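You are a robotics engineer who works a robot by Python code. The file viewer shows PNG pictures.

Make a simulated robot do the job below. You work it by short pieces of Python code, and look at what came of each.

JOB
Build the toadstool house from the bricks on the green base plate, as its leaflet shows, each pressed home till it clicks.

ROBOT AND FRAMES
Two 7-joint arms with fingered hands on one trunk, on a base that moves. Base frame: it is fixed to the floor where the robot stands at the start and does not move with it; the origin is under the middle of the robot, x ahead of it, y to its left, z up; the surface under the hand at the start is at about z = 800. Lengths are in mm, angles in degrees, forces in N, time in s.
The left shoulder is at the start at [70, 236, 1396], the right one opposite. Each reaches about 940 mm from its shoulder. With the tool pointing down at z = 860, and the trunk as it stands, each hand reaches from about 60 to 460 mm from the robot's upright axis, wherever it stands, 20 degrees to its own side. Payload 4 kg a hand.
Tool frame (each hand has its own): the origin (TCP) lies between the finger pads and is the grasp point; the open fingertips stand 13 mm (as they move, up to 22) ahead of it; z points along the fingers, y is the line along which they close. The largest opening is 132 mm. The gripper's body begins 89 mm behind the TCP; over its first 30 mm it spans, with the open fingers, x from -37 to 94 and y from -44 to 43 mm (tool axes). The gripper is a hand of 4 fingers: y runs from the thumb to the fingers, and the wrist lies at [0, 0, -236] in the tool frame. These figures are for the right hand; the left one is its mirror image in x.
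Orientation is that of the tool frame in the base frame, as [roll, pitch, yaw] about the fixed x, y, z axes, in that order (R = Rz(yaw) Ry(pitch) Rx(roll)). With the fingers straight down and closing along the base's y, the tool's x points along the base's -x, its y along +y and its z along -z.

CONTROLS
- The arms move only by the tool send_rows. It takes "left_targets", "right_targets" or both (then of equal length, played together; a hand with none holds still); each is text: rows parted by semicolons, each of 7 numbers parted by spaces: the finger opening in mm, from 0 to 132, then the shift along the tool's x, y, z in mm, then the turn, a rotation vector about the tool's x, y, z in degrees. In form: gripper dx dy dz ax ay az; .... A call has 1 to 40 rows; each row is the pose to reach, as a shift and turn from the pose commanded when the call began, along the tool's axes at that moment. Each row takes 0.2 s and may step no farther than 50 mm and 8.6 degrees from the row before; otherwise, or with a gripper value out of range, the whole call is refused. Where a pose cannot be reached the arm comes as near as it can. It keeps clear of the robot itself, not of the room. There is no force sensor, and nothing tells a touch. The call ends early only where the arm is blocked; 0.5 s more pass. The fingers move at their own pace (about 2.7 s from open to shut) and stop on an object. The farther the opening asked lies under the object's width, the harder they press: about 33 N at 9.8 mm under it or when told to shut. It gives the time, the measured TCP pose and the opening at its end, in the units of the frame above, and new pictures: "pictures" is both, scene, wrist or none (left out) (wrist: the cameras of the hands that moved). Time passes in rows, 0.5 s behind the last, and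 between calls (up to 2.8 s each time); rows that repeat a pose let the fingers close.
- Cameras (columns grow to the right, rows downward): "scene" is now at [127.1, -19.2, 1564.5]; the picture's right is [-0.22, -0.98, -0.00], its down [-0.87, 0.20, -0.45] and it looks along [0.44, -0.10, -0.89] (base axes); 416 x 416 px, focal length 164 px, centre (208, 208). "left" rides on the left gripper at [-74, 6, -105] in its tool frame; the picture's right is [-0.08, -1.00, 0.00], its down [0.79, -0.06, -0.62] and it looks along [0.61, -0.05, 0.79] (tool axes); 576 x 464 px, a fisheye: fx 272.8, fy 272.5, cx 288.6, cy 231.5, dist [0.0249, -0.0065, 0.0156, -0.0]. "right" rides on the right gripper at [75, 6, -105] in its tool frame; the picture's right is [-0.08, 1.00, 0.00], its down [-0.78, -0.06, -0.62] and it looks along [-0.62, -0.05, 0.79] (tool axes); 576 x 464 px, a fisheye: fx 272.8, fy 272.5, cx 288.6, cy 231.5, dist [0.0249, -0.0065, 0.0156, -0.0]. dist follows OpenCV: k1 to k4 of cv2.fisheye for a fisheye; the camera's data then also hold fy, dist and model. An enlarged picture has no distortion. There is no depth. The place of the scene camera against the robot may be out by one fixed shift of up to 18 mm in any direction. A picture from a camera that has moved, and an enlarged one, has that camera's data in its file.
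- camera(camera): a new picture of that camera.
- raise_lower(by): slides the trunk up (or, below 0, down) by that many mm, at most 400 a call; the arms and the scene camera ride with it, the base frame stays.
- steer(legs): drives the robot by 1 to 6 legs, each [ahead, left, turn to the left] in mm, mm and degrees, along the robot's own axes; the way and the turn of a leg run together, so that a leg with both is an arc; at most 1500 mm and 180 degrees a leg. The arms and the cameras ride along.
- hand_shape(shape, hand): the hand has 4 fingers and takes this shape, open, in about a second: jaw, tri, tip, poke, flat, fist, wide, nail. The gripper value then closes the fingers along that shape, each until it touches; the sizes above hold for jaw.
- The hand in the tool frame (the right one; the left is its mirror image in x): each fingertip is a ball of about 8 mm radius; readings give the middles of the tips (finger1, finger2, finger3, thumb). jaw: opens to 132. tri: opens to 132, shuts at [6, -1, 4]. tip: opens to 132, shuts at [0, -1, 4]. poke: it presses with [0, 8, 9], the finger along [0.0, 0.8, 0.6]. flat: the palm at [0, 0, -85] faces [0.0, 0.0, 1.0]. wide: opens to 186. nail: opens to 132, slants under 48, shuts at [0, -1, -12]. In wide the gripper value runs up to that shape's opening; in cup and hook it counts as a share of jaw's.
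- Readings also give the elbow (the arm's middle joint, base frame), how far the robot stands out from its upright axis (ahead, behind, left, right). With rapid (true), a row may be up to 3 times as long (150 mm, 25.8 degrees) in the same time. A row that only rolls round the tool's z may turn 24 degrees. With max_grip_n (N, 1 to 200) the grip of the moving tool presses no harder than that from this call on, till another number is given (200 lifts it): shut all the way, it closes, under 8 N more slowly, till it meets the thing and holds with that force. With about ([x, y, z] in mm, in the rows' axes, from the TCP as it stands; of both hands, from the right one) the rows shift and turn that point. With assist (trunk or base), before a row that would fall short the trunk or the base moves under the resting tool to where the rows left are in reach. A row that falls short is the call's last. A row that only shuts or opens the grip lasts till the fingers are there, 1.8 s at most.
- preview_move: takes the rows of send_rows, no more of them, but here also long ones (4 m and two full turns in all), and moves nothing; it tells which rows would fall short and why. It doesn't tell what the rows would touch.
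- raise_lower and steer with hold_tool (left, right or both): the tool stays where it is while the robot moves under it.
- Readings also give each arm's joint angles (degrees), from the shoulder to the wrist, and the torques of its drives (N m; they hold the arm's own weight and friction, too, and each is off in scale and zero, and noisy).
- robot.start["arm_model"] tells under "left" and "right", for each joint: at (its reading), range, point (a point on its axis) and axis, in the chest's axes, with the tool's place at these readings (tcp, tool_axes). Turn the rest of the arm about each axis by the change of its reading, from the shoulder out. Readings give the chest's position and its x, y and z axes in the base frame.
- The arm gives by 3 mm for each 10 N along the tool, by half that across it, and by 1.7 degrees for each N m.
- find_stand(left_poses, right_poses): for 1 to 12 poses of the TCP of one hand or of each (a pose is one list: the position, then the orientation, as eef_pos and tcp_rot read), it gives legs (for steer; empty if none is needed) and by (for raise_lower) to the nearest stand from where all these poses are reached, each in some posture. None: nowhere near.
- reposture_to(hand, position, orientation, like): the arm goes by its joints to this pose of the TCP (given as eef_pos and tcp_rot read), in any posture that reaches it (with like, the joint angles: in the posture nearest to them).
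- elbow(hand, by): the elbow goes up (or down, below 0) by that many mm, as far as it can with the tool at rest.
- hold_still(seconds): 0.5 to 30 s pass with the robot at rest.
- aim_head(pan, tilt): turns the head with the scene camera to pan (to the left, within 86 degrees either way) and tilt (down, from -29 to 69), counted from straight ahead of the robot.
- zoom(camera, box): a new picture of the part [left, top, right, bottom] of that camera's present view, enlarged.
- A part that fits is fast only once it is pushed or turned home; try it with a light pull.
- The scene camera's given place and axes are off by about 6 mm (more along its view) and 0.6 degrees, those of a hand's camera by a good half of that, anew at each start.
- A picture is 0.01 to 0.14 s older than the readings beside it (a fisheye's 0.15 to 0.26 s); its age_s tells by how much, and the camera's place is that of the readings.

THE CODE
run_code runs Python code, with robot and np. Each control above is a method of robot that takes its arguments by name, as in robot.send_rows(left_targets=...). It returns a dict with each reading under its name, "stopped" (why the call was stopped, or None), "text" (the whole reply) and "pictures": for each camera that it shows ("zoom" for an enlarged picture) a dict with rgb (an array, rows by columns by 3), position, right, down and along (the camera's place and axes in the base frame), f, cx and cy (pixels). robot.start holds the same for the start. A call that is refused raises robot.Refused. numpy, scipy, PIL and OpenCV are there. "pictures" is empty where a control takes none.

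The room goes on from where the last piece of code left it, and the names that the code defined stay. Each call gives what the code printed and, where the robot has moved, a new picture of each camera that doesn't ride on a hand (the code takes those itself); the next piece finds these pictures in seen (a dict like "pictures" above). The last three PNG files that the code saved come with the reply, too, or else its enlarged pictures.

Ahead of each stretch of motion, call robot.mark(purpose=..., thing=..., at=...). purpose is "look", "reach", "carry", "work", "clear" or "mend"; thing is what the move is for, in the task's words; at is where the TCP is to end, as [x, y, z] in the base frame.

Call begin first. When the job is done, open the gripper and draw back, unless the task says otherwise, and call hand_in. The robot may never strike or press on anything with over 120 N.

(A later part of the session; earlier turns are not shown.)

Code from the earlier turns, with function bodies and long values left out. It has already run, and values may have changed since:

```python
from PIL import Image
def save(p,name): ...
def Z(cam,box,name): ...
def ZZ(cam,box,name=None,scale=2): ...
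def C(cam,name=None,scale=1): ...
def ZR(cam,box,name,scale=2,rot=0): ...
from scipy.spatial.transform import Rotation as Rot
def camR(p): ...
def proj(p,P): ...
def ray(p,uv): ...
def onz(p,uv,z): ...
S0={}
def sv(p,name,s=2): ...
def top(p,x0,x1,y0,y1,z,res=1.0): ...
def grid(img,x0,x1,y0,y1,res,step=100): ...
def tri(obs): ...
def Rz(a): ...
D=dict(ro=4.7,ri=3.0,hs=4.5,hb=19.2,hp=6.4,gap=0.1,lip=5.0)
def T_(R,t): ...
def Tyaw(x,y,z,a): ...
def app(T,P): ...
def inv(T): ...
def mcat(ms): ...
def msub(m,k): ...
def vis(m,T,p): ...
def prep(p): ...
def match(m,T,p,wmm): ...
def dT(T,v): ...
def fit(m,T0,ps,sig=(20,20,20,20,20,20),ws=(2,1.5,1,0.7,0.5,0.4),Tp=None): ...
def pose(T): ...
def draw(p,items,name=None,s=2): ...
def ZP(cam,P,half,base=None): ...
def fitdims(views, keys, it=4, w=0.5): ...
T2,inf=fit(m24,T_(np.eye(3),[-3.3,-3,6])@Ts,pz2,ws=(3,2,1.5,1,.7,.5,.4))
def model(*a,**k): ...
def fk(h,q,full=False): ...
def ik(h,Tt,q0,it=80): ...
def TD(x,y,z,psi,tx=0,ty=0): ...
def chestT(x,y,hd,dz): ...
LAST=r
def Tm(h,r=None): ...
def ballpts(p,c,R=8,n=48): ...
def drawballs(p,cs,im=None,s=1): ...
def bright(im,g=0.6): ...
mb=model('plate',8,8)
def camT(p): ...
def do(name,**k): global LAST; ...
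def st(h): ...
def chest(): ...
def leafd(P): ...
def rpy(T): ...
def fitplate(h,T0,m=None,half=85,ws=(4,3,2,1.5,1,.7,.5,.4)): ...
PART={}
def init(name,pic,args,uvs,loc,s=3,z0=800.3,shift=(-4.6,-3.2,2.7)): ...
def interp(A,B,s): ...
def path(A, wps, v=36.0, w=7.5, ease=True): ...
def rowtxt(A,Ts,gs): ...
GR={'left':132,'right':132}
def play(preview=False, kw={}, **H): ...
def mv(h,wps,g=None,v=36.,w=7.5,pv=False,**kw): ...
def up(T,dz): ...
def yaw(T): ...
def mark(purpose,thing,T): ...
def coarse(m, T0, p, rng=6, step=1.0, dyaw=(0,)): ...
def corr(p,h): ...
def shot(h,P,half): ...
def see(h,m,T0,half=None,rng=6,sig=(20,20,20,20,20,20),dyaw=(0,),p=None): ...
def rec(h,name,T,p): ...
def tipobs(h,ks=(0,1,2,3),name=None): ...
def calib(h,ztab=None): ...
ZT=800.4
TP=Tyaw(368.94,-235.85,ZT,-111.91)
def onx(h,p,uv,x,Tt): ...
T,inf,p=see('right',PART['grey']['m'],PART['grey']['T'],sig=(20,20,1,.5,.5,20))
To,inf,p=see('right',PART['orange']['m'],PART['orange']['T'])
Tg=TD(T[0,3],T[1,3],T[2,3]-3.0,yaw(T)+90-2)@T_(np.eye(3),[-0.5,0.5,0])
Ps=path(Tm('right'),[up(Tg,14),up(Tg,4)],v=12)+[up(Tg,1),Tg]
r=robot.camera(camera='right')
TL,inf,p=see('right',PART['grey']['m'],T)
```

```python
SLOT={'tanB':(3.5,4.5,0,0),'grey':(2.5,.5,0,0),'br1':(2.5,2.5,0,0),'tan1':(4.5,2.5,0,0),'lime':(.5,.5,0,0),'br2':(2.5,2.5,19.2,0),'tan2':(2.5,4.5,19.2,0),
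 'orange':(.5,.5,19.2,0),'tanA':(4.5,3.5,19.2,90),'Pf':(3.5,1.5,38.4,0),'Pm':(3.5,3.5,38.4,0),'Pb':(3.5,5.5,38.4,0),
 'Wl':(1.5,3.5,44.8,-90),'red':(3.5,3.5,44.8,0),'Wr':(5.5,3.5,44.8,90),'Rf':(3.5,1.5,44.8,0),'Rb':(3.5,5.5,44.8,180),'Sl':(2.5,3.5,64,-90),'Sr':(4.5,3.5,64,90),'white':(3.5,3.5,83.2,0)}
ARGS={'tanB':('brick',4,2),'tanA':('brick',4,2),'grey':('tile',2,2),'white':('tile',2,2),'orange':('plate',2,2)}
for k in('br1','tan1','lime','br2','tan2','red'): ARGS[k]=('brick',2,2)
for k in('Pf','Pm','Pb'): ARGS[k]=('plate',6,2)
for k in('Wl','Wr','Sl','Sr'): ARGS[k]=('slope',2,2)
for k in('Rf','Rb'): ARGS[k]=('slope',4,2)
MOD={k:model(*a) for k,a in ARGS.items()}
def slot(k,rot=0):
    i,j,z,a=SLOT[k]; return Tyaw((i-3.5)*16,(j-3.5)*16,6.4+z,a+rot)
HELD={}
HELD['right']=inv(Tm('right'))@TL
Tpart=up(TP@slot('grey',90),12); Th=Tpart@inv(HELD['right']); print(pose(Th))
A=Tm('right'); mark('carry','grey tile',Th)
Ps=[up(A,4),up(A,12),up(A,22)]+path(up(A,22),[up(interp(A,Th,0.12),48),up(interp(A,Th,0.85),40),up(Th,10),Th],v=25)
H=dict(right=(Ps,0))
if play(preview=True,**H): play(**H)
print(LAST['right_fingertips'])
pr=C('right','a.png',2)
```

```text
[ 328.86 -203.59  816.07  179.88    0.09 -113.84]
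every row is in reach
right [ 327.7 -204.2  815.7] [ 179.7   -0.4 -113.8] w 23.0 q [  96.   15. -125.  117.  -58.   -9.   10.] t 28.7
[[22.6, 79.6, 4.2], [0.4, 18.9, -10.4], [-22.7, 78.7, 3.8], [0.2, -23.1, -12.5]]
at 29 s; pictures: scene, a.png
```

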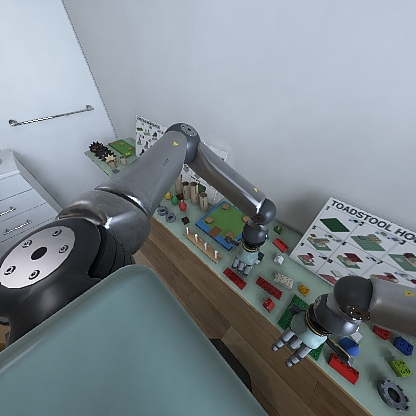

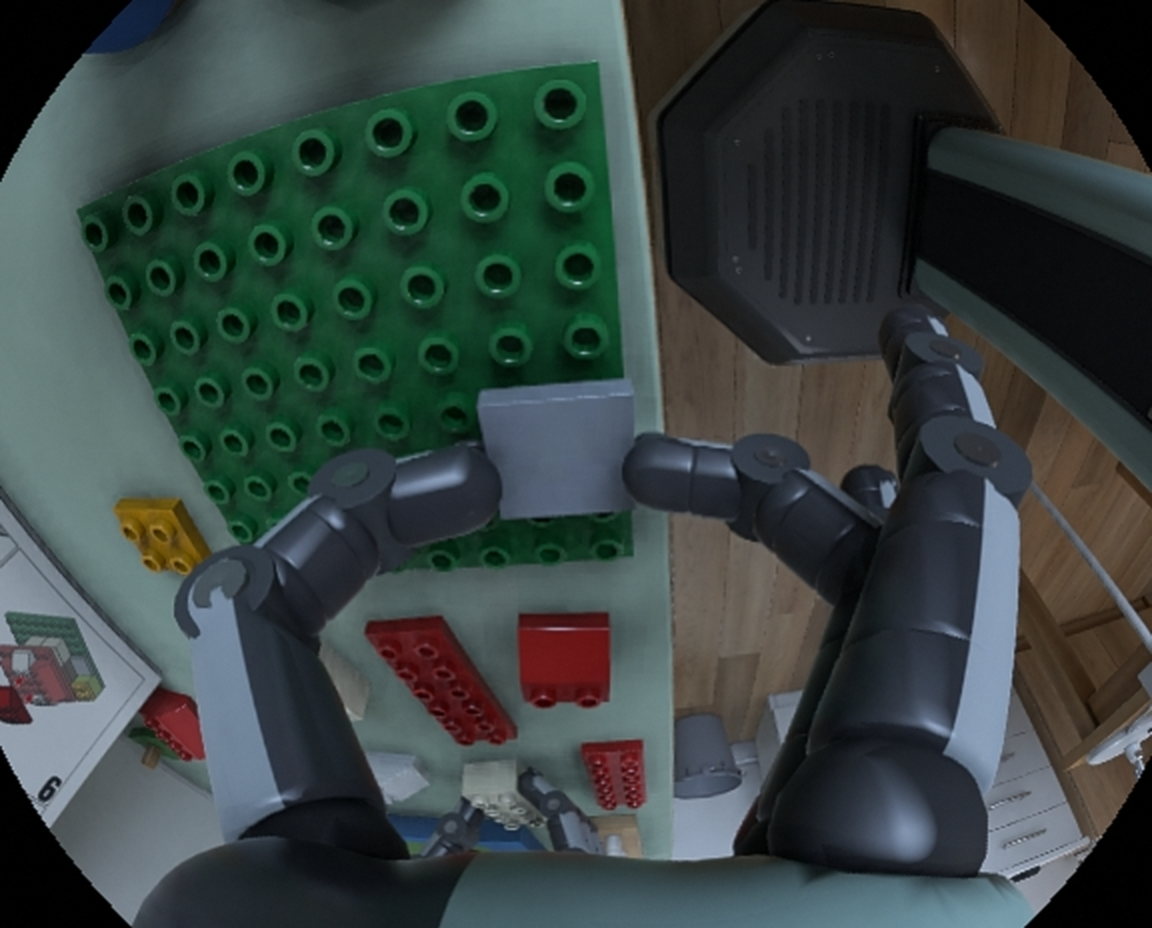

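```python
PLACED=[]
def hgt(k): return D['hb'] if ARGS[k][0] in('brick','slope') else D['hp']
def occl(P,c,T,k,studs=True):
    # which segments P->c pass through part k at pose T
    a=app(inv(T),P); b=app(inv(T),c); d=b-a; _,nx,ny=ARGS[k]
    planes=[([1,0,0],nx*8-.5),([-1,0,0],nx*8-.5),([0,1,0],ny*8-.5),([0,-1,0],ny*8-.5),([0,0,1],hgt(k)-.3),([0,0,-1],5.0 if studs else 0)]
    if ARGS[k][0]=='slope':
        n=np.array([0,-(19.2-D['lip']),16.]);n/=np.linalg.norm(n); planes.append((n,n[2]*19.2-.4))
    t0=np.zeros(len(a));t1=np.ones(len(a))
    for n,o in planes:
        n=np.array(n,float); den=d@n; num=o-a@n; t=num/np.where(np.abs(den)<1e-9,1e-9,den)
        t1=np.where(den>0,np.minimum(t1,t),t1); t0=np.where(den<=0,np.maximum(t0,t),t0)
    return t0<t1
def caps(h):
    tips=np.array(LAST[h+'_fingertips']); out=[]
    for k,t in enumerate(tips):
        s=-1 if k==3 else 1; nail=LAST[h+'_shape']=='nail' and t[2]<-5 and abs(t[1])<50
        kn=t+(np.array([0,s*21,-8]) if nail else np.array([0,s*13,-18]) if abs(t[1])<60 else np.array([0,-s*3,-22]))
        mid=np.array([t[0],s*min(max(abs(kn[1])+8,48),66),-50]); base=np.array([t[0],s*32,-90])
        out+=[(t,kn,9.5),(kn,mid,12),(mid,base,13)]
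    return out
def handocc(P,c,h):
    Tt=Tm(h); a=app(inv(Tt),P); b=app(inv(Tt),c); d=b-a; L=np.linalg.norm(d,axis=1,keepdims=True); d=d/L; o=np.zeros(len(a),bool)
    for u,v,R in caps(h):
        for s in np.linspace(0,1,6):
            q=u+s*(v-u); t=np.clip(((q-a)*d).sum(1),0,L[:,0]); o|=np.linalg.norm(a+t[:,None]*d-q,axis=1)<R
    return o
def struct(TPw,p,h=None,extra=(),skip=(),base=True):
    keys=[k for k in PLACED if k not in skip]; parts=([(None,mb,np.eye(4))] if base else [])+[(k,MOD[k],slot(k)) for k in keys]; out=[]
    c=app(inv(TPw),p['position'])
    for k,m,T in parts:
        m=msub(m,vis(m,TPw@T,p)); P=app(T,m['P']); ok=np.ones(len(P),bool)
        for k2 in PLACED:
            if k2!=k: ok&=~occl(P,c,slot(k2),k2,studs=False)
        for k2,T2 in extra: ok&=~occl(P,c,inv(TPw)@T2,k2,studs=False)
        if h: ok&=~handocc(app(TPw,P),p['position'],h)
        out.append((msub(m,ok),T))
    return mcat(out)
def seeplate(h,T0=None,extra=(),at=None,half=75,skip=(),rng=3):
    T0=TP if T0 is None else T0
    p=shot(h,app(T0,[0,0,10] if at is None else at),half); m=struct(T0,p,h,extra,skip)
    T1=coarse(m,T0,p,rng) if rng else T0
    T,inf=fit(m,T1,p,sig=(5,5,5,1,1,2),ws=(1.0,.7,.5,.4,.3),Tp=T0); return T,inf,p,m
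def seepart(h,k,T0,rng=3,sig=(5,5,5,6,6,6),others=True,dyaw=(0,),half=None,TPw=None):
    m=MOD[k]; c=app(T0,(m['P'].max(0)+m['P'].min(0))/2); half=half or 0.55*np.linalg.norm(m['P'].max(0)-m['P'].min(0))+rng
    p=shot(h,c,half); Pw=app(T0,m['P']); ok=~handocc(Pw,p['position'],h)
    if others:
        for k2 in PLACED:
            if k2!=k: ok&=~occl(Pw,p['position'],(TP if TPw is None else TPw)@slot(k2),k2,studs=False)
    m=msub(m,ok); T,inf,p=see(h,m,T0,rng=rng,sig=sig,dyaw=dyaw,p=p); return T,inf,p,m
def side(ims,name='b.png'): 
    Image.fromarray(np.hstack([bright(i,0.75) for i in ims])).save(name)
def rel(h,k,rot=0,show=True,T0=None,rng=3,sig=(5,5,5,6,6,6)):
    Tp,i1,p1_,m1=seepart(h,k,Tm(h)@HELD[h] if T0 is None else T0,rng=rng,sig=sig)
    Ts,i2,p2_,m2=seeplate(h,extra=[(k,Tp)],at=0.5*slot(k)[:3,3]+[0,0,5])
    if T0 is None: HELD[h]=inv(Tm(h))@Tp
    e=inv(Ts@slot(k,rot))@Tp
    print(k,'err',pose(e),'inl',i1['inl'],i2['inl'],'sd',i1['sd'][:3],i2['sd'][:3],'| plate',pose(Ts),'| in hand',pose(inv(Tm(h))@Tp))
    if show: side([draw(p1_,[(m1,Tp)],s=1),draw(p2_,[(m2,Ts)],s=1)])
    return Tp,Ts,p2_
Tp,Ts,p=rel('right','grey',90); rec('right','plate',Ts,p)
print(pose(calib('right',ztab=800.5)['plate']))
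Tp,Ts,p=rel('right','grey',90)
T2,i1,p1_,m1=seepart('left','grey',Tp,sig=(5,5,5,1,1,1));T3,i2,p2_,m2=seeplate('left',extra=[('grey',Tp)]); print(pose(inv(T3@slot('grey',90))@T2),i1['inl'],i2['inl'],i1['sd'],pose(T3))
side([draw(p1_,[(m1,T2)],s=1),draw(p2_,[(m2,T3)],s=1)],'c.png')
```

```text
grey err [-0.4  -1.67  9.82 -0.38 -1.05 -1.61] inl 0.97 0.9 sd [0.16 0.39 0.48] [0.02 0.03 0.04] | plate [ 369.32 -234.91  797.94   -0.13    0.12 -112.37] | in hand [  -1.79   -1.78    1.37 -179.86    1.21  -89.81]
right delta [ 3.12 -1.57  7.19  0.1  -0.01 -0.15] ztab 800.51 dr [-0.31 -0.17] sd [0.44 0.32 0.59 0.08 0.13 0.15 0.2 ]
[ 369.57 -235.21  800.51    0.      0.   -112.26]
grey err [-0.36 -1.61  9.71 -0.39 -1.14 -1.62] inl 1.0 0.9 sd [0.15 0.36 0.45] [0.02 0.03 0.04] | plate [ 369.34 -235.15  798.29   -0.1     0.09 -112.29] | in hand [  -1.58   -1.9     1.17 -179.9     1.34  -89.88]
Traceback (most recent call last):
  File "code32", line 64, in <module>
    T2,i1,p1_,m1=seepart('left','grey',Tp,sig=(5,5,5,1,1,1));T3,i2,p2_,m2=seeplate('left',extra=[('grey',Tp)]); print(pose(inv(T3@slot('grey',90))@T2),i1['inl'],i2['inl'],i1['sd'],pose(T3))
                 ~~~~~~~^^^^^^^^^^^^^^^^^^^^^^^^^^^^^^^^^^^^
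  File "code32", line 50, in seepart
    m=msub(m,ok); T,inf,p=see(h,m,T0,rng=rng,sig=sig,dyaw=dyaw,p=p); return T,inf,p,m
                          ~~~^^^^^^^^^^^^^^^^^^^^^^^^^^^^^^^^^^^^^^
  File "code24", line 24, in see
    c=app(T0,(m['P'].max(0)+m['P'].min(0))/2); half=half or 0.62*np.linalg.norm(m['P'].max(0)-m['P'].min(0))+rng
              ~~~~~~~~~~^^^
ValueError: zero-size array to reduction operation maximum which has no identity
at 29 s; pictures: b.png
```

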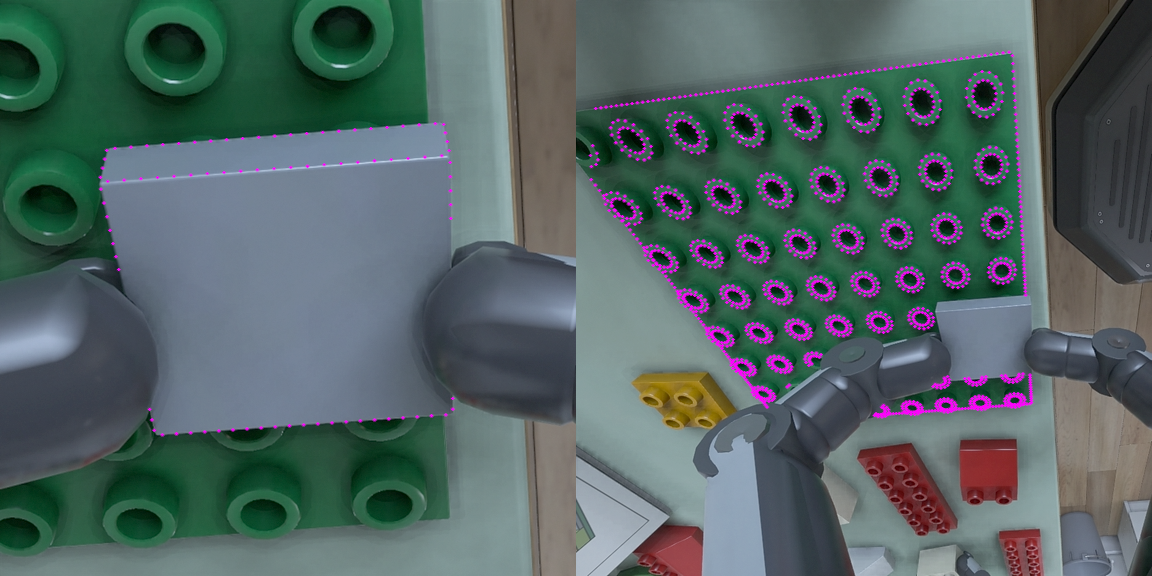

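```python
MOUNT={'right':inv(Tm('right'))@p['raw']}
print(pose(MOUNT['right']), pose(inv(T_(Rot.from_euler('xyz',[179.8,-0.1,-180],degrees=True).as_matrix(),[439.9,-461.9,1039.9]))@camT(S0['R'])))
def goal(h,k,Tp,Ts,z,rot=0,off=(0,0)):
    return Ts@slot(k,rot)@T_(np.eye(3),[off[0],off[1],z])@inv(Tp)@Tm(h)
TP=Tyaw(369.3,-235.4,ZT,-112.2)
Tg=goal('right','grey',Tp,Ts,6.0,90)
mv('right',Tg,v=3)
Tp,Ts,p=rel('right','grey',90); print(LAST['right_fingertips'])
```

```text
[  73.41    4.01 -104.27  -38.11    0.15   94.46] [  75.28    5.26 -103.15  -38.16   -0.22   94.51]
right [ 329.3 -204.1  811.5] [ 178.7    0.3 -112.5] w 23.0 q [  95.   16. -125.  116.  -57.   -8.    7.] t 29.5
grey err [-0.19 -0.99  5.29 -0.05 -0.7  -0.76] inl 1.0 0.9 sd [0.16 0.37 0.47] [0.02 0.03 0.04] | plate [ 369.28 -236.14  798.7    -0.42    0.39 -111.77] | in hand [  -0.01   -0.92    0.63 -179.96    1.57  -89.96]
[[22.6, 79.6, 4.2], [0.4, 18.9, -10.4], [-22.7, 78.7, 3.8], [0.2, -23.1, -12.5]]
at 30 s; pictures: scene, b.png
```

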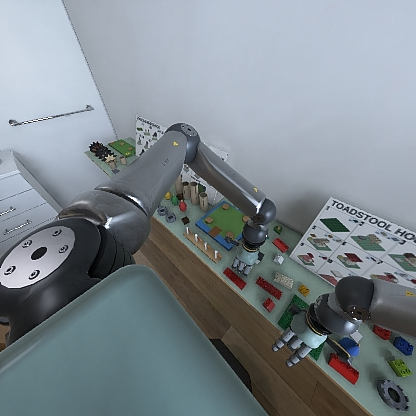

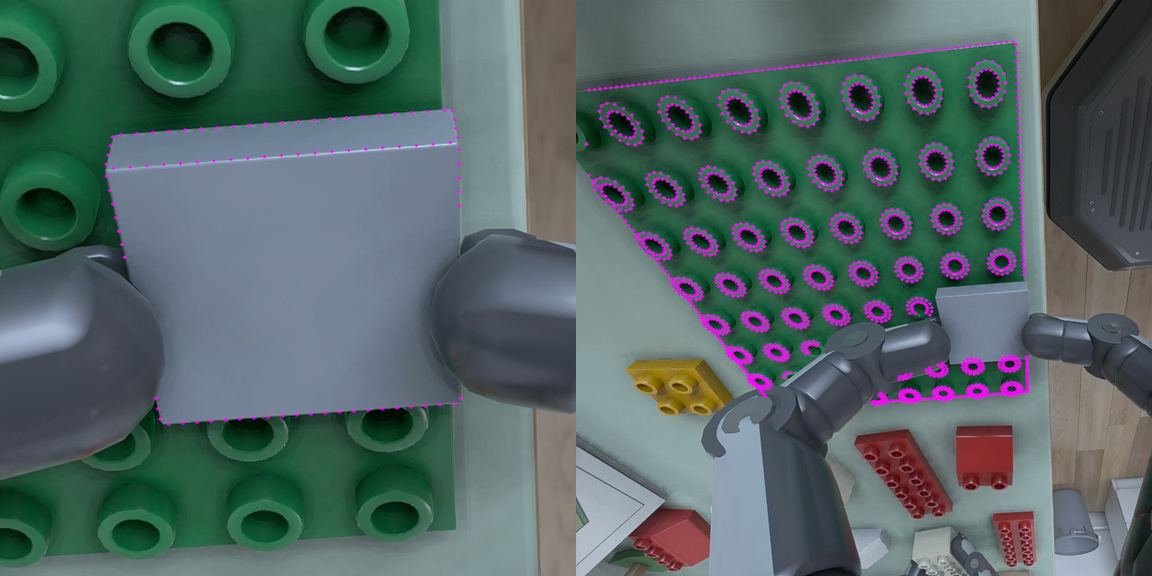

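```python
Tp,Ts,p=rel('right','grey',90,show=False)
Tg=goal('right','grey',Tp,Ts,4.8,90)
print(pose(inv(Tm('right'))@Tg))
r=play(right=([Tg],0),kw=dict(pictures='wrist'))
MOUNT['right']=inv(Tm('right'))@camT(r['pictures']['right']); print(pose(MOUNT['right']))
Tp,Ts,p=rel('right','grey',90)
```

```text
grey err [-0.2  -1.    5.31 -0.03 -0.54 -0.69] inl 0.99 0.89 sd [0.19 0.38 0.48] [0.02 0.03 0.04] | plate [ 369.28 -236.14  798.7    -0.42    0.39 -111.77] | in hand [  -0.     -0.91    0.62 -179.95    1.42  -90.04]
[-0.99 -0.2   0.49 -0.54 -0.02 -0.69]
right [ 328.4 -201.6  810.7] [ 178.1    0.4 -111.6] w 23.1 q [  95.   16. -125.  116.  -56.   -7.    6.] t 30.8
[  75.37    4.39 -103.54  -38.1    -0.06   94.38]
grey err [0.04 0.06 3.77 0.49 1.41 0.37] inl 0.99 0.89 sd [0.21 0.42 0.53] [0.02 0.03 0.04] | plate [ 368.45 -235.55  798.73    0.01    0.09 -111.94] | in hand [   0.51   -1.93    1.71 -179.82    0.51  -90.02]
at 31 s; pictures: scene, b.png
```

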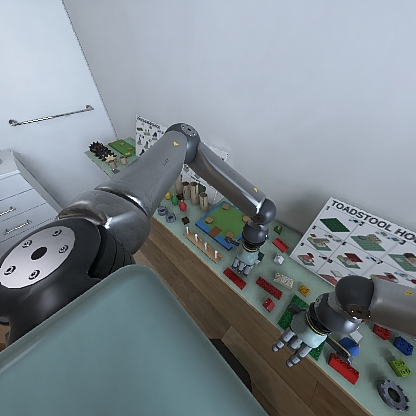

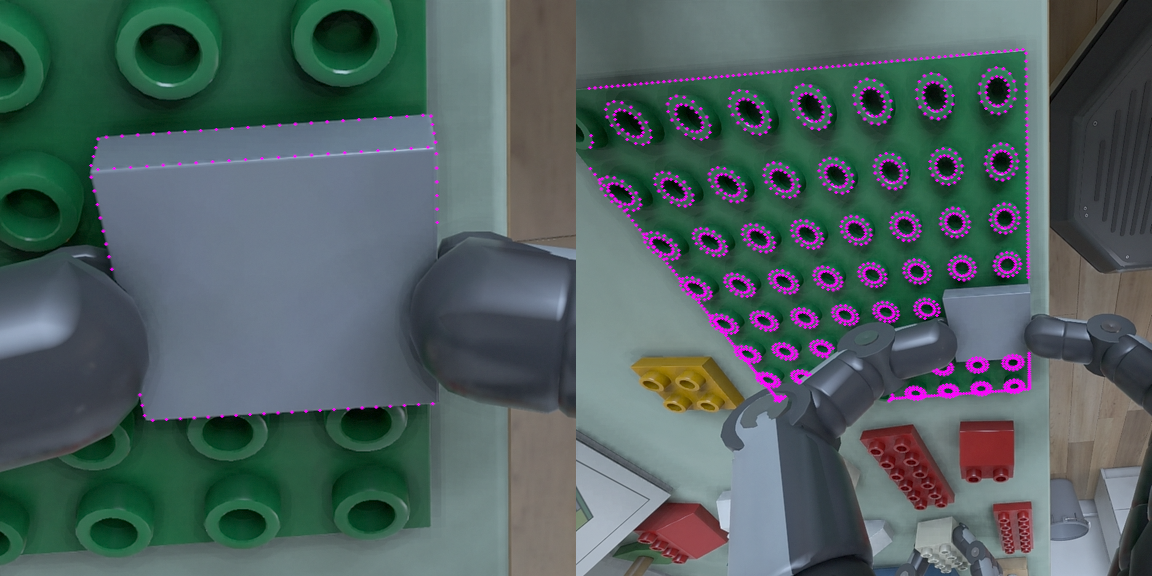

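```python
mark('work','grey tile',up(Tm('right'),-4))
def push(h,dz,n=3,g=None,dxy=(0,0),**kw):
    A=Tm(h); Ps=[T_(np.eye(3),np.array([dxy[0],dxy[1],-dz])*s)@A for s in (np.arange(n)+1)/n]
    return play(kw=kw,**{h:(Ps,GR[h] if g is None else g)})
tq0=np.array(LAST['right_joint torques'])
push('right',5)
print(np.array(LAST['right_joint torques'])-tq0,LAST['right_fingertips'])
Tp,Ts,p=rel('right','grey',90)
```

```text
right [ 328.9 -201.6  807.1] [ 178.1    0.4 -111.6] w 24.7 q [  95.   16. -125.  115.  -56.   -8.    5.] t 31.6
[-2.74 -0.94 -1.35 -1.41  0.04 -0.18  0.05] [[22.6, 79.6, 4.2], [0.1, 19.3, -11.1], [-22.7, 78.7, 3.8], [-0.2, -24.3, -11.6]]
grey err [ 0.06  0.16  2.98 -0.04  1.57  0.07] inl 1.0 0.89 sd [0.19 0.37 0.47] [0.02 0.03 0.04] | plate [ 368.78 -235.63  799.95   -0.09    0.01 -111.81] | in hand [  0.6   -1.66  -2.37 179.58   0.24 -89.84]
at 32 s; pictures: scene, b.png
```

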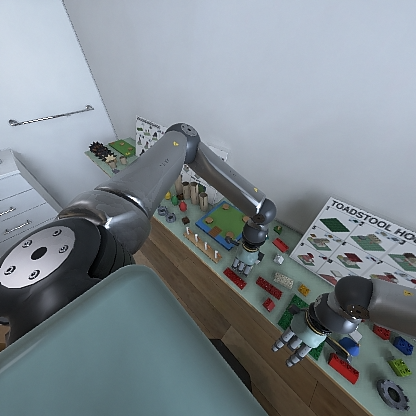

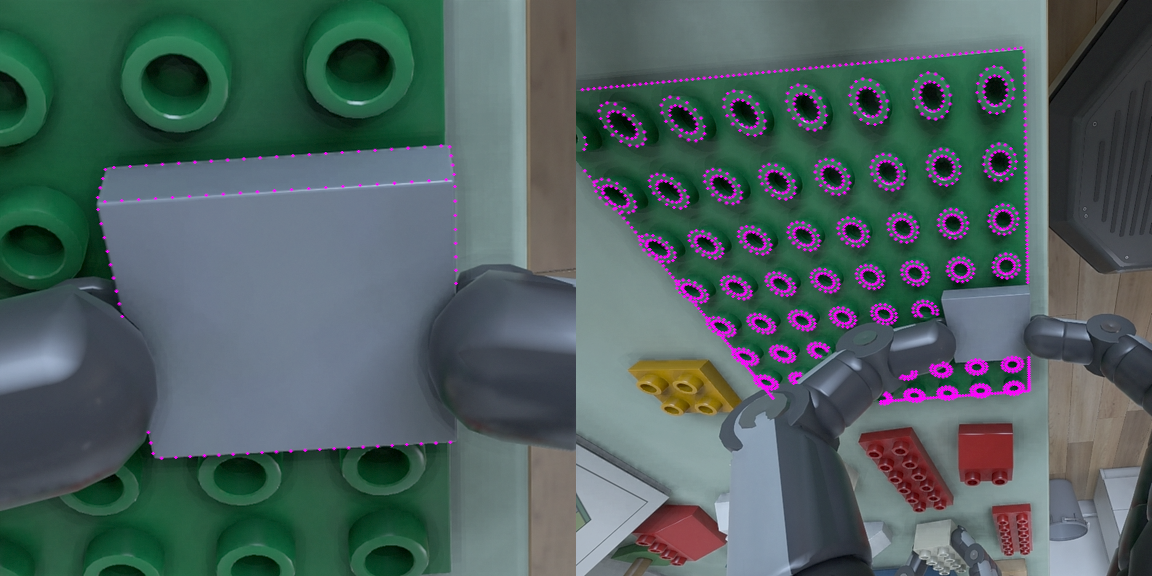

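```python
A=Tm('right')
Ps=[A,up(A,4),up(A,12),up(A,12),up(A,8),up(A,4),up(A,1)]
play(right=(Ps,[36,36,36,4,4,4,4]))
print(np.array(LAST['right_joint torques'])-tq0,LAST['right_fingertips'])
Tp,Ts,p=rel('right','grey',90,T0=up(Ts@slot('grey',90),2),sig=(1,1,5,2,2,2))
```

```text
right [ 329.6 -202.7  808.2] [ 178.2    0.4 -111.6] w 6.2 q [  95.   16. -125.  115.  -57.   -8.    5.] t 36.3
[-4.07 -1.77 -0.49 -0.94  0.35  0.05  0.02] [[22.8, 102.8, -12.9], [0.3, 8.6, -13.3], [-23.4, 102.4, -11.9], [0.3, -11.6, -14.4]]
grey err [ 0.23  0.02  0.87 -0.12  1.15 -0.91] inl 0.94 0.89 sd [0.29 0.38 0.54] [0.02 0.03 0.04] | plate [ 369.31 -234.95  801.29   -0.14    0.1  -111.77] | in hand [ -0.78  -1.07  -0.53 179.61   0.51 -88.91]
at 36 s; pictures: scene, b.png
```

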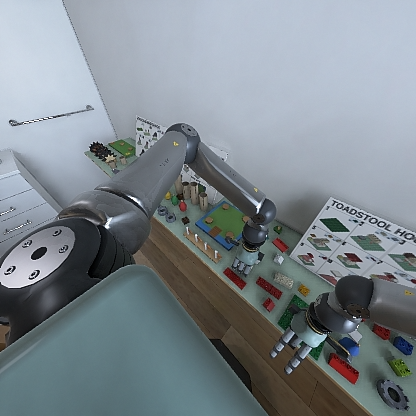

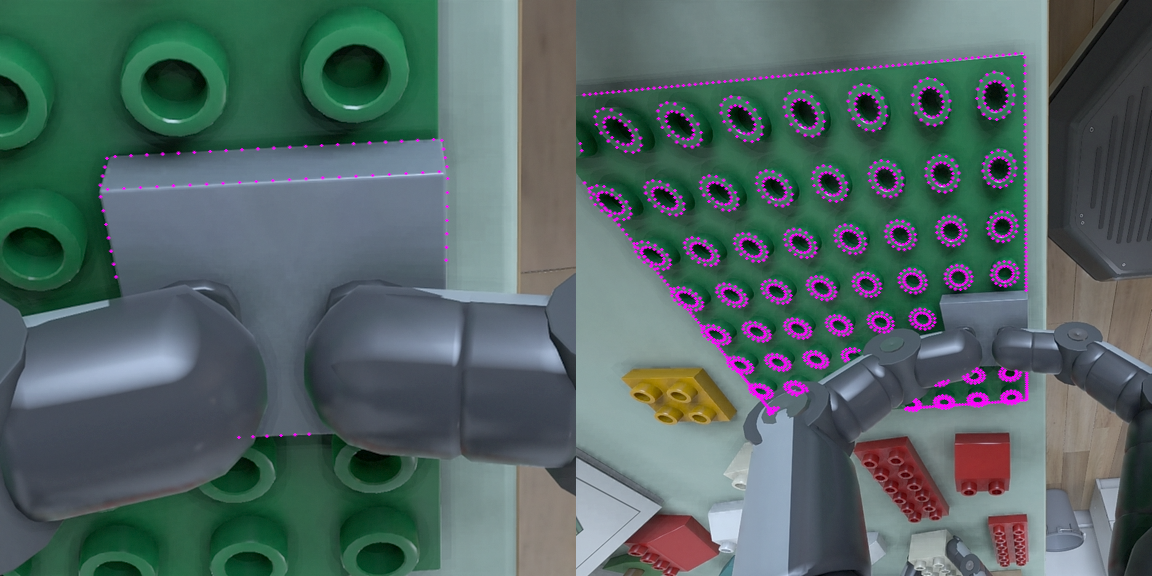

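```python
def Fz(h,tq0):
    # rough vertical force from the change of the drive torques
    T,pts,axs=fk(h,LAST[h+'_joint angles'],True); J=np.cross(axs,T[:3,3]-pts)/1000; d=np.array(LAST[h+'_joint torques'])-tq0
    return np.linalg.lstsq(J[:4],d[:4],rcond=None)[0].round(1)
print(Fz('right',tq0))
push('right',6)
print(Fz('right',tq0),LAST['right_fingertips'])
Tp,Ts,p=rel('right','grey',90,T0=up(Ts@slot('grey',90),0.4),sig=(1,1,5,2,2,2))
```

```text
[  1.1   6.4 -14.7]
right [ 331.  -202.3  805.3] [ 178.2    0.1 -111.6] w 4.7 q [  94.   16. -125.  114.  -57.   -8.    5.] t 37.4
[ -0.5   7.1 -19.7] [[23.8, 94.1, -5.6], [-0.6, 6.4, -13.9], [-23.2, 96.0, -7.3], [0.6, -7.3, -16.4]]
grey err [ 0.09  0.27 -0.19  0.22  0.2   0.14] inl 1.0 0.87 sd [0.28 0.36 0.58] [0.02 0.03 0.04] | plate [ 369.43 -236.    799.65   -0.18   -0.44 -111.83] | in hand [  0.68  -0.29  -0.6  179.68   1.41 -89.91]
at 37 s; pictures: scene, b.png
```

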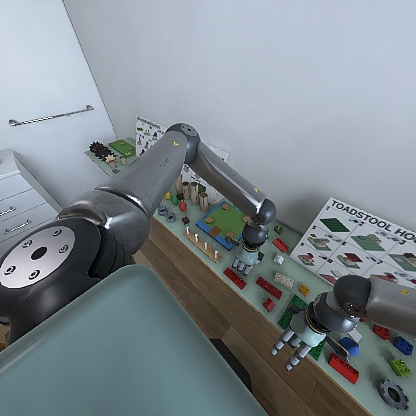

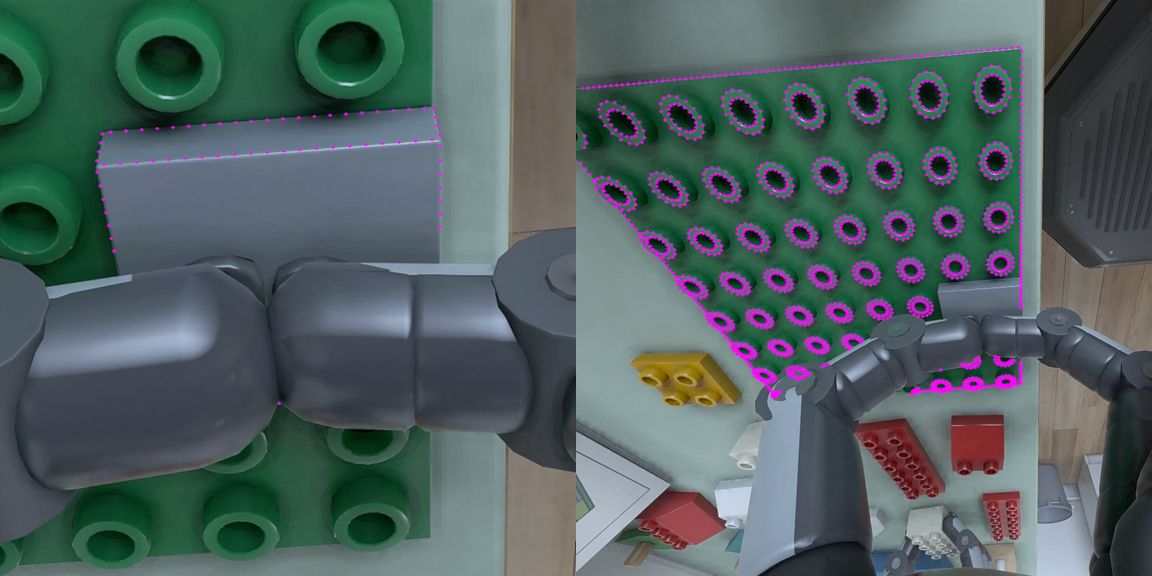

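```python
A=Tm('right'); L=PART['lime']['T']
Tw=TD(L[0,3],L[1,3],915,yaw(L)+270)
push('right',2.5,n=1); print(Fz('right',tq0))
mark('clear','grey tile',Tw)
A=Tm('right')
Ps=path(A,[up(A,30),T_(interp(A,Tw,.15)[:3,:3],[335,-235,915]),up(interp(A,Tw,.6),50),Tw],v=36)
H=dict(right=(Ps,50))
if play(preview=True,**H): play(**H)
PLACED.append('grey')
# left: carry
TLb,inf,p,m=seepart('left','tanB',PART['tanB']['T']); HELD['left']=inv(Tm('left'))@TLb; print(pose(HELD['left']),inf['inl'])
Th=up(TP@slot('tanB'),12)@inv(HELD['left']); print(pose(Th))
A=Tm('left'); mark('carry','tan 2x4 brick',Th)
Ps=path(A,[up(A,30),up(interp(A,Th,.15),42),up(interp(A,Th,.85),26),up(Th,8),Th],v=30)
H=dict(left=(Ps,18))
if play(preview=True,**H): play(**H)
Tp,Ts,p=rel('left','tanB'); rec('left','plate',Ts,p)
Tq,i1,p1_,m1=seepart('left','grey',Ts@slot('grey'),sig=(1,1,3,1,1,1),rng=0); print('grey',pose(inv(Ts@slot('grey'))@Tq),i1['inl'])
pl=C('left','a.png',2)
```

```text
right [ 331.1 -202.3  805.1] [ 178.2    0.1 -111.6] w 4.8 q [  94.   16. -125.  114.  -57.   -8.    5.] t 37.8
[  1.7  11.1 -32.8]
every row is in reach
right [ 362.8 -483.8  906. ] [179.8   0.2 -57.1] w 50.1 q [ 111.   49. -129.  104.  -65.    8.  -92.] t 40.8
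[  -1.74    0.21   17.89 -178.93    0.17   -0.08] 0.94
[ 383.94 -243.31  836.68  178.93    0.17 -112.28]
every row is in reach
left [ 384.2 -243.5  837.4] [ 178.9    0.  -112.4] w 28.4 q [  92.   -6. -114.   86.  -66.    5.    1.] t 43.7
tanB err [ 1.17  1.33 13.19  0.16  0.02 -0.62] inl 0.92 0.89 sd [0.16 0.11 0.17] [0.03 0.03 0.08] | plate [ 367.51 -235.63  799.54   -0.01   -0.35 -111.51] | in hand [  -0.14    0.73   18.28 -178.75    0.34   -0.26]
grey [-0.21 -0.06  0.6   0.03  0.43 -0.09] 0.84
at 44 s; pictures: scene, b.png, a.png
```

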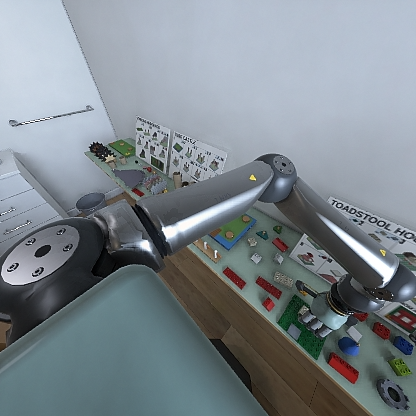

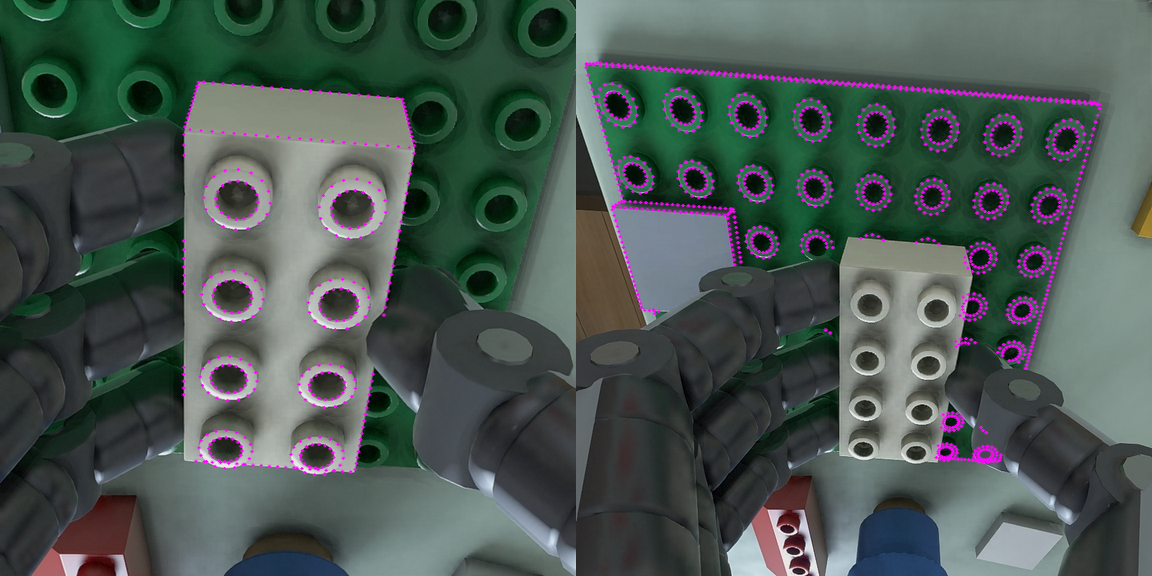

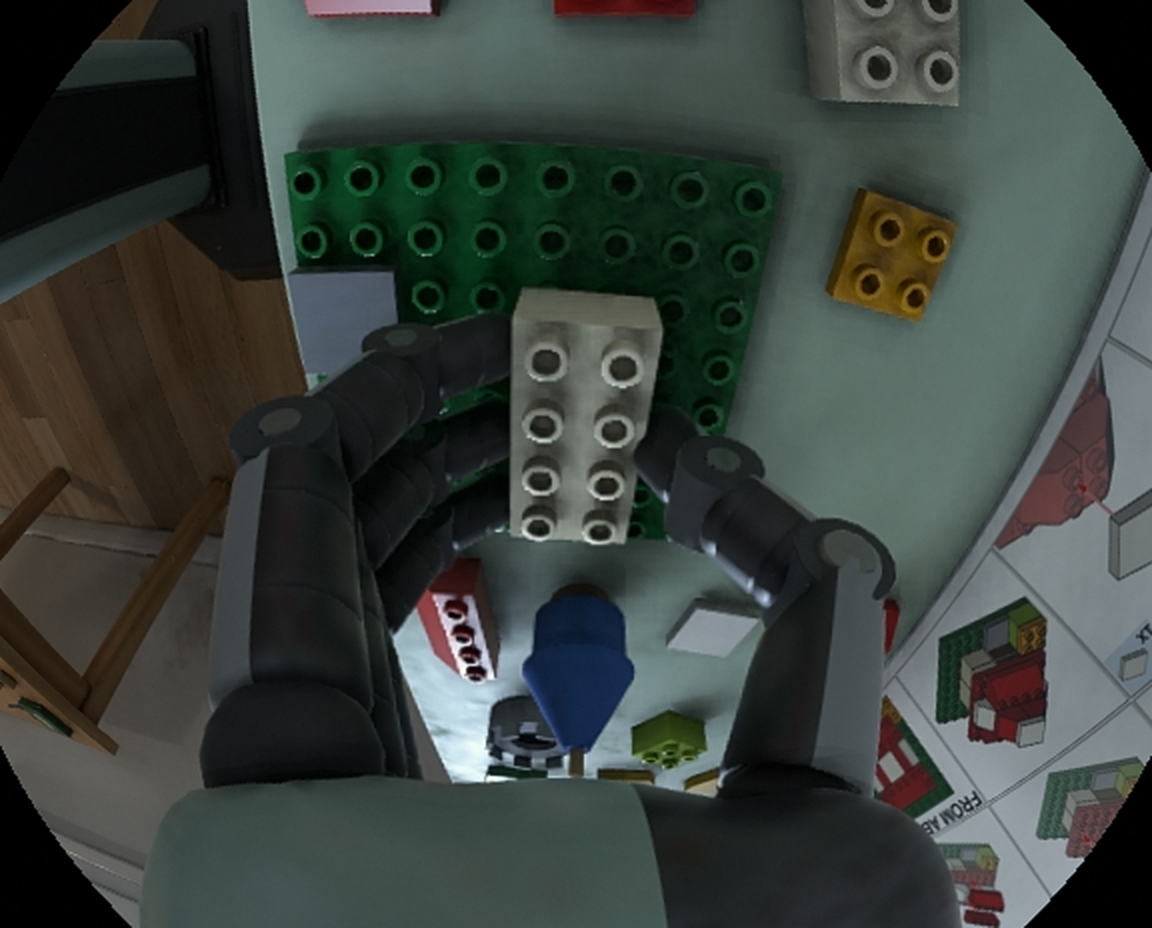

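```python
def check(h,ks,Ts,show=False,rots={}):
    ims=[]
    for k in ks:
        try:
            T0=Ts@slot(k); Tq,i1,p1_,m1=seepart(h,k,T0,sig=(.03,.03,3,2,2,.1),rng=0,TPw=Ts); e=pose(inv(T0)@Tq)
            print('  check',k,'dz %.2f tilt %.1f %.1f'%(e[2],e[3],e[4]),'inl',i1['inl'],'n',i1['n'],'sd',i1['sd'][2]); ims.append(draw(p1_,[(m1,Tq)],s=1))
        except Exception as ex: print('  check',k,'unseen')
    if show and ims: side(ims,'c.png')
check('left',['grey'],Ts)
S0['f1']=ZZ('scene',[105,135,175,205],'a.png',3)
S0['f2']=ZZ('scene',[80,110,150,180],'b.png',2)
```

```text
check grey dz 0.28 tilt 0.8 -0.0 inl 0.82 n 95 sd 0.2
at 44 s; pictures: a.png, b.png
```

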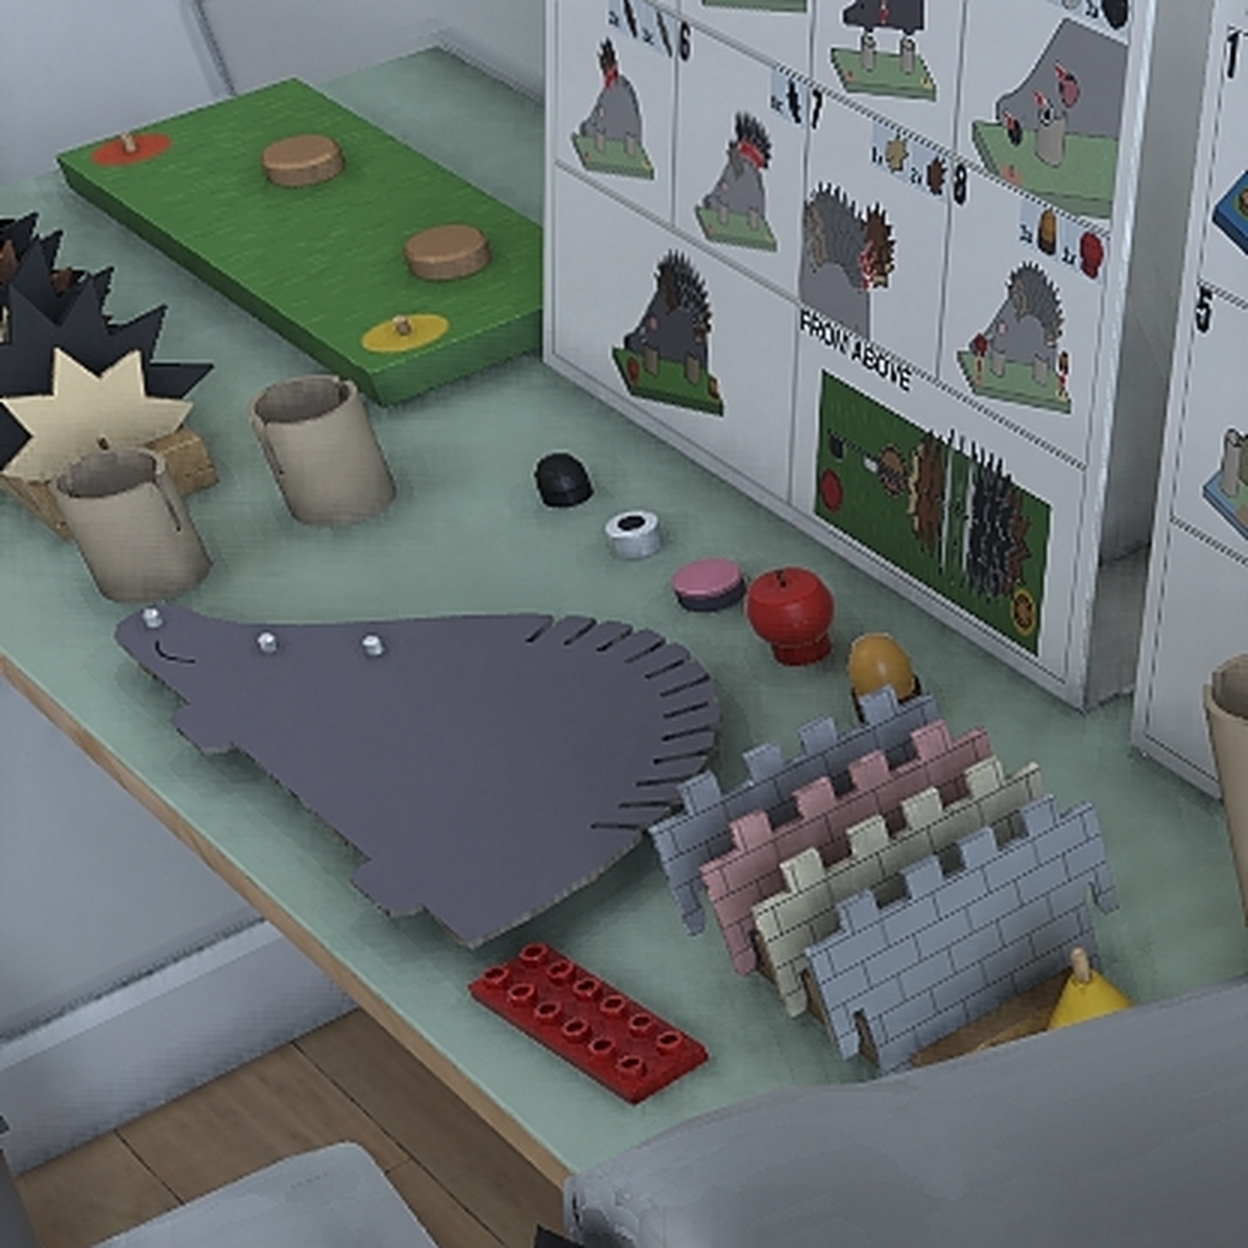

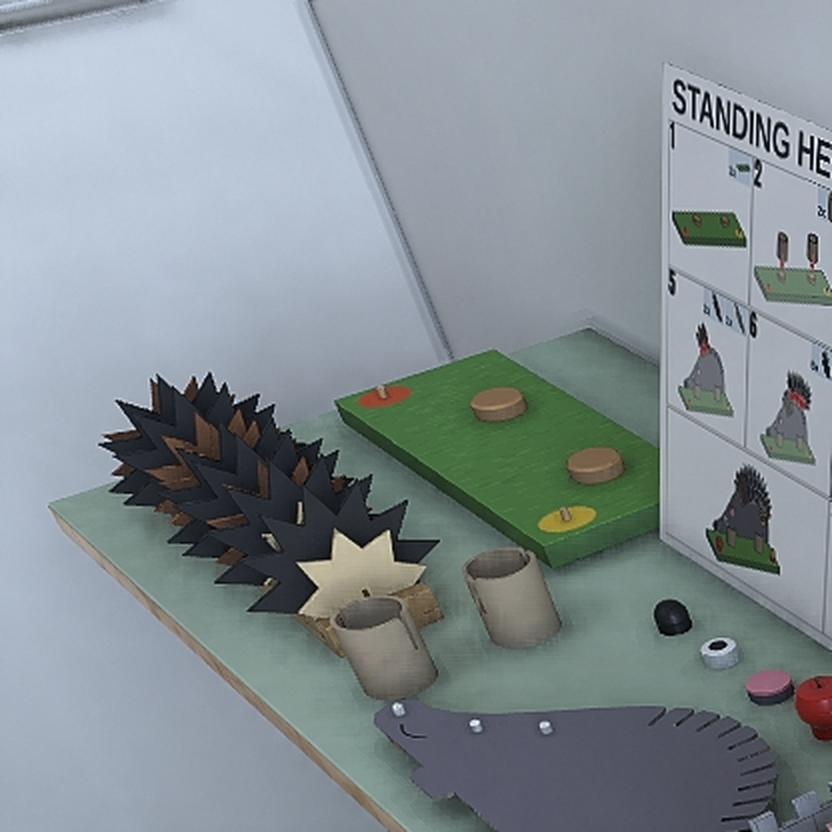

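```python
Tp,Ts,p=rel('left','tanB',show=False)
mv('left',goal('left','tanB',Tp,Ts,5.8),v=4)
Tp,Ts,p=rel('left','tanB',show=False)
Tp,Ts,p=rel('left','tanB',show=False)
```

```text
tanB err [ 1.17  1.33 13.22  0.16  0.02 -0.63] inl 0.92 0.89 sd [0.16 0.11 0.18] [0.03 0.03 0.08] | plate [ 367.51 -235.63  799.54   -0.02   -0.35 -111.51] | in hand [  -0.14    0.73   18.25 -178.76    0.34   -0.25]
left [ 384.5 -240.2  830. ] [ 178.8    0.  -111.9] w 28.4 q [  91.   -6. -114.   86.  -66.    4.    1.] t 45.6
tanB err [-0.97 -0.75  6.14  0.11 -0.11 -0.12] inl 0.94 0.91 sd [0.16 0.11 0.17] [0.03 0.03 0.06] | plate [ 369.22 -235.61  800.16   -0.04   -0.22 -111.5 ] | in hand [   0.32    0.27   17.32 -178.74    0.33   -0.27]
tanB err [-1.   -0.74  6.17  0.12 -0.07 -0.12] inl 0.93 0.91 sd [0.16 0.11 0.18] [0.03 0.03 0.06] | plate [ 369.22 -235.61  800.16   -0.04   -0.22 -111.5 ] | in hand [   0.29    0.26   17.29 -178.72    0.3    -0.27]
at 46 s; pictures: scene, 204_zoom.png, 206_zoom.png, 208_zoom.png
```

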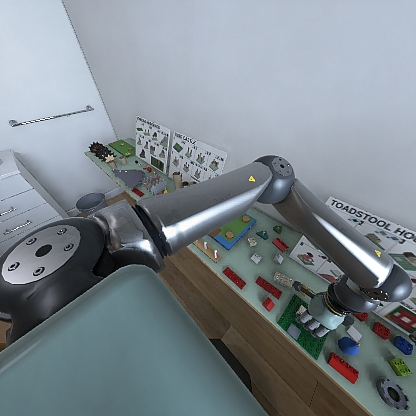

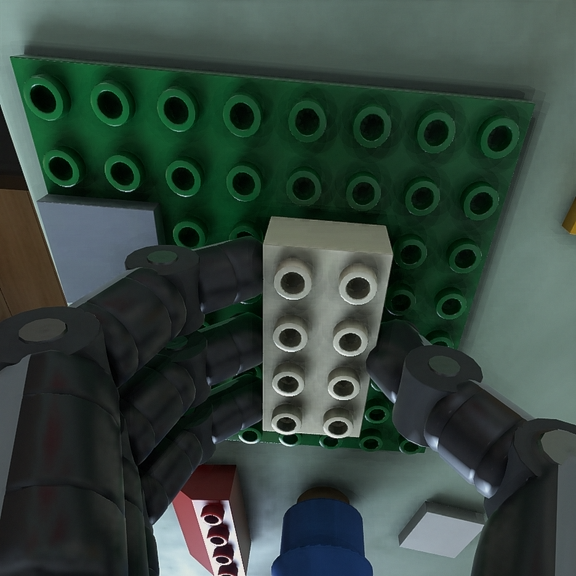

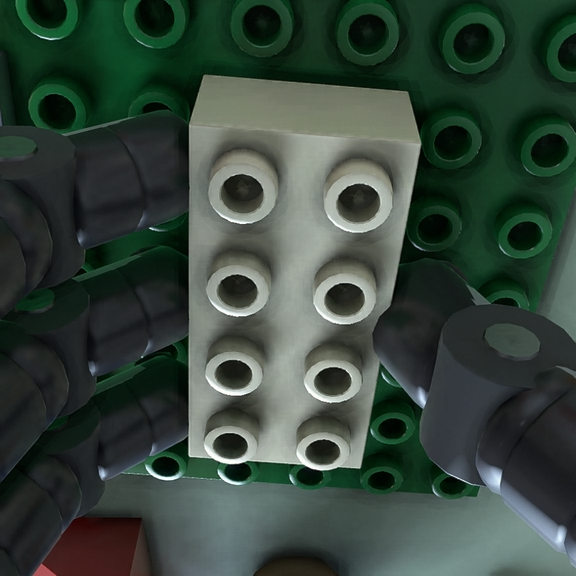

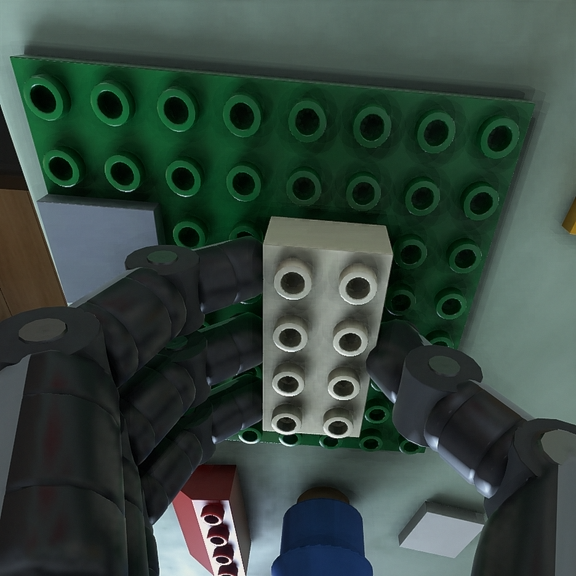

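```python
def nopic(): Image.new('RGB',(8,8)).save('z.png')
G1=goal('left','tanB',Tp,Ts,5.6); 
play(left=([G1,G1,up(G1,-1.5),up(G1,-2.6)],18))
Tp,Ts,p=rel('left','tanB',show=False); nopic()
```

```text
left [ 383.5 -241.   826.3] [ 178.5    0.4 -111.5] w 28.5 q [  91.   -6. -115.   85.  -66.    4.    1.] t 46.6
tanB err [-1.21  0.44  5.29 -0.32  0.28  0.39] inl 0.96 0.9 sd [0.16 0.11 0.17] [0.03 0.03 0.05] | plate [ 367.75 -236.86  799.38    0.05   -0.21 -111.52] | in hand [   0.78   -0.65   15.2  -178.77    0.34   -0.36]
at 47 s; pictures: scene, z.png
```

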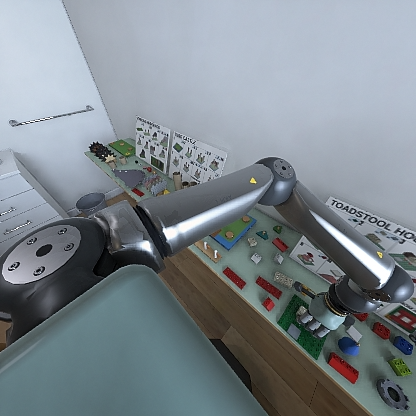

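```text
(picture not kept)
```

```python
print(p['age_s'],pose(p['raw']))
r=do('hold_still',seconds=0.5); st('left')
Tp,Ts,p=rel('left','tanB',show=False); print(p['age_s'],pose(p['raw'])); nopic()
```

```text
0.185 [ 407.4  -171.9   933.7   142.43    1.42  -16.92]
left [ 383.5 -241.   826.3] [ 178.5    0.4 -111.5] w 28.5 q [  91.   -6. -115.   85.  -66.    4.    1.] t 47.1
tanB err [-0.9   0.52  4.14 -0.21 -0.19  0.41] inl 0.94 0.9 sd [0.16 0.11 0.17] [0.03 0.03 0.05] | plate [ 367.77 -236.65  800.69    0.05   -0.22 -111.51] | in hand [   0.88   -0.68   15.04 -178.67    0.82   -0.38]
0.193 [ 407.4  -171.8   933.7   142.38    1.4   -16.93]
at 47 s; pictures: scene, z.png
```

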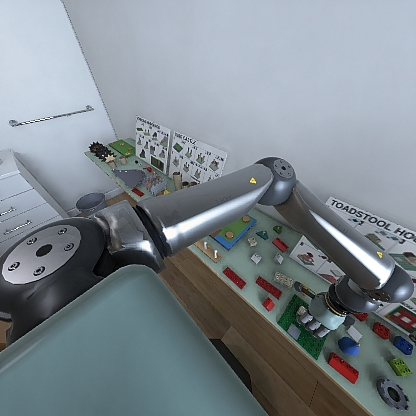

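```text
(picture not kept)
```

```python
def push(h,dz,n=2,g=None,dxy=(0,0),hold=2,**kw):
    A=Tm(h); Ps=[T_(np.eye(3),np.array([dxy[0],dxy[1],-dz])*s)@A for s in (np.arange(n)+1)/n]
    return play(kw=kw,**{h:(Ps+[Ps[-1]]*hold,GR[h] if g is None else g)})
print('cam frame',pose(inv(camT(p))@Tp))
tq0=np.array(LAST['left_joint torques'])
mark('work','tan 2x4 brick',up(Tm('left'),-4))
push('left',4); print(Fz('left',tq0))
Tp,Ts,p=rel('left','tanB',show=False); print('cam frame',pose(inv(camT(p))@Tp)); nopic()
```

```text
cam frame [  0.39 -15.47 145.08 177.98 -37.06  95.44]
left [ 383.1 -241.   826.7] [ 178.6    0.3 -111.3] w 29.0 q [  91.   -6. -115.   85.  -66.    4.    1.] t 47.9
[-0.9 -1.1 -8.4]
tanB err [-0.91  0.53  4.14  0.05 -0.18  0.43] inl 0.94 0.91 sd [0.16 0.11 0.17] [0.03 0.03 0.05] | plate [ 368.14 -234.37  800.35   -0.13   -0.16 -111.58] | in hand [  -1.52   -0.6    15.84 -178.67    0.64   -0.13]
cam frame [  0.48 -15.14 144.63 178.08 -37.16  95.45]
at 48 s; pictures: scene, z.png
```

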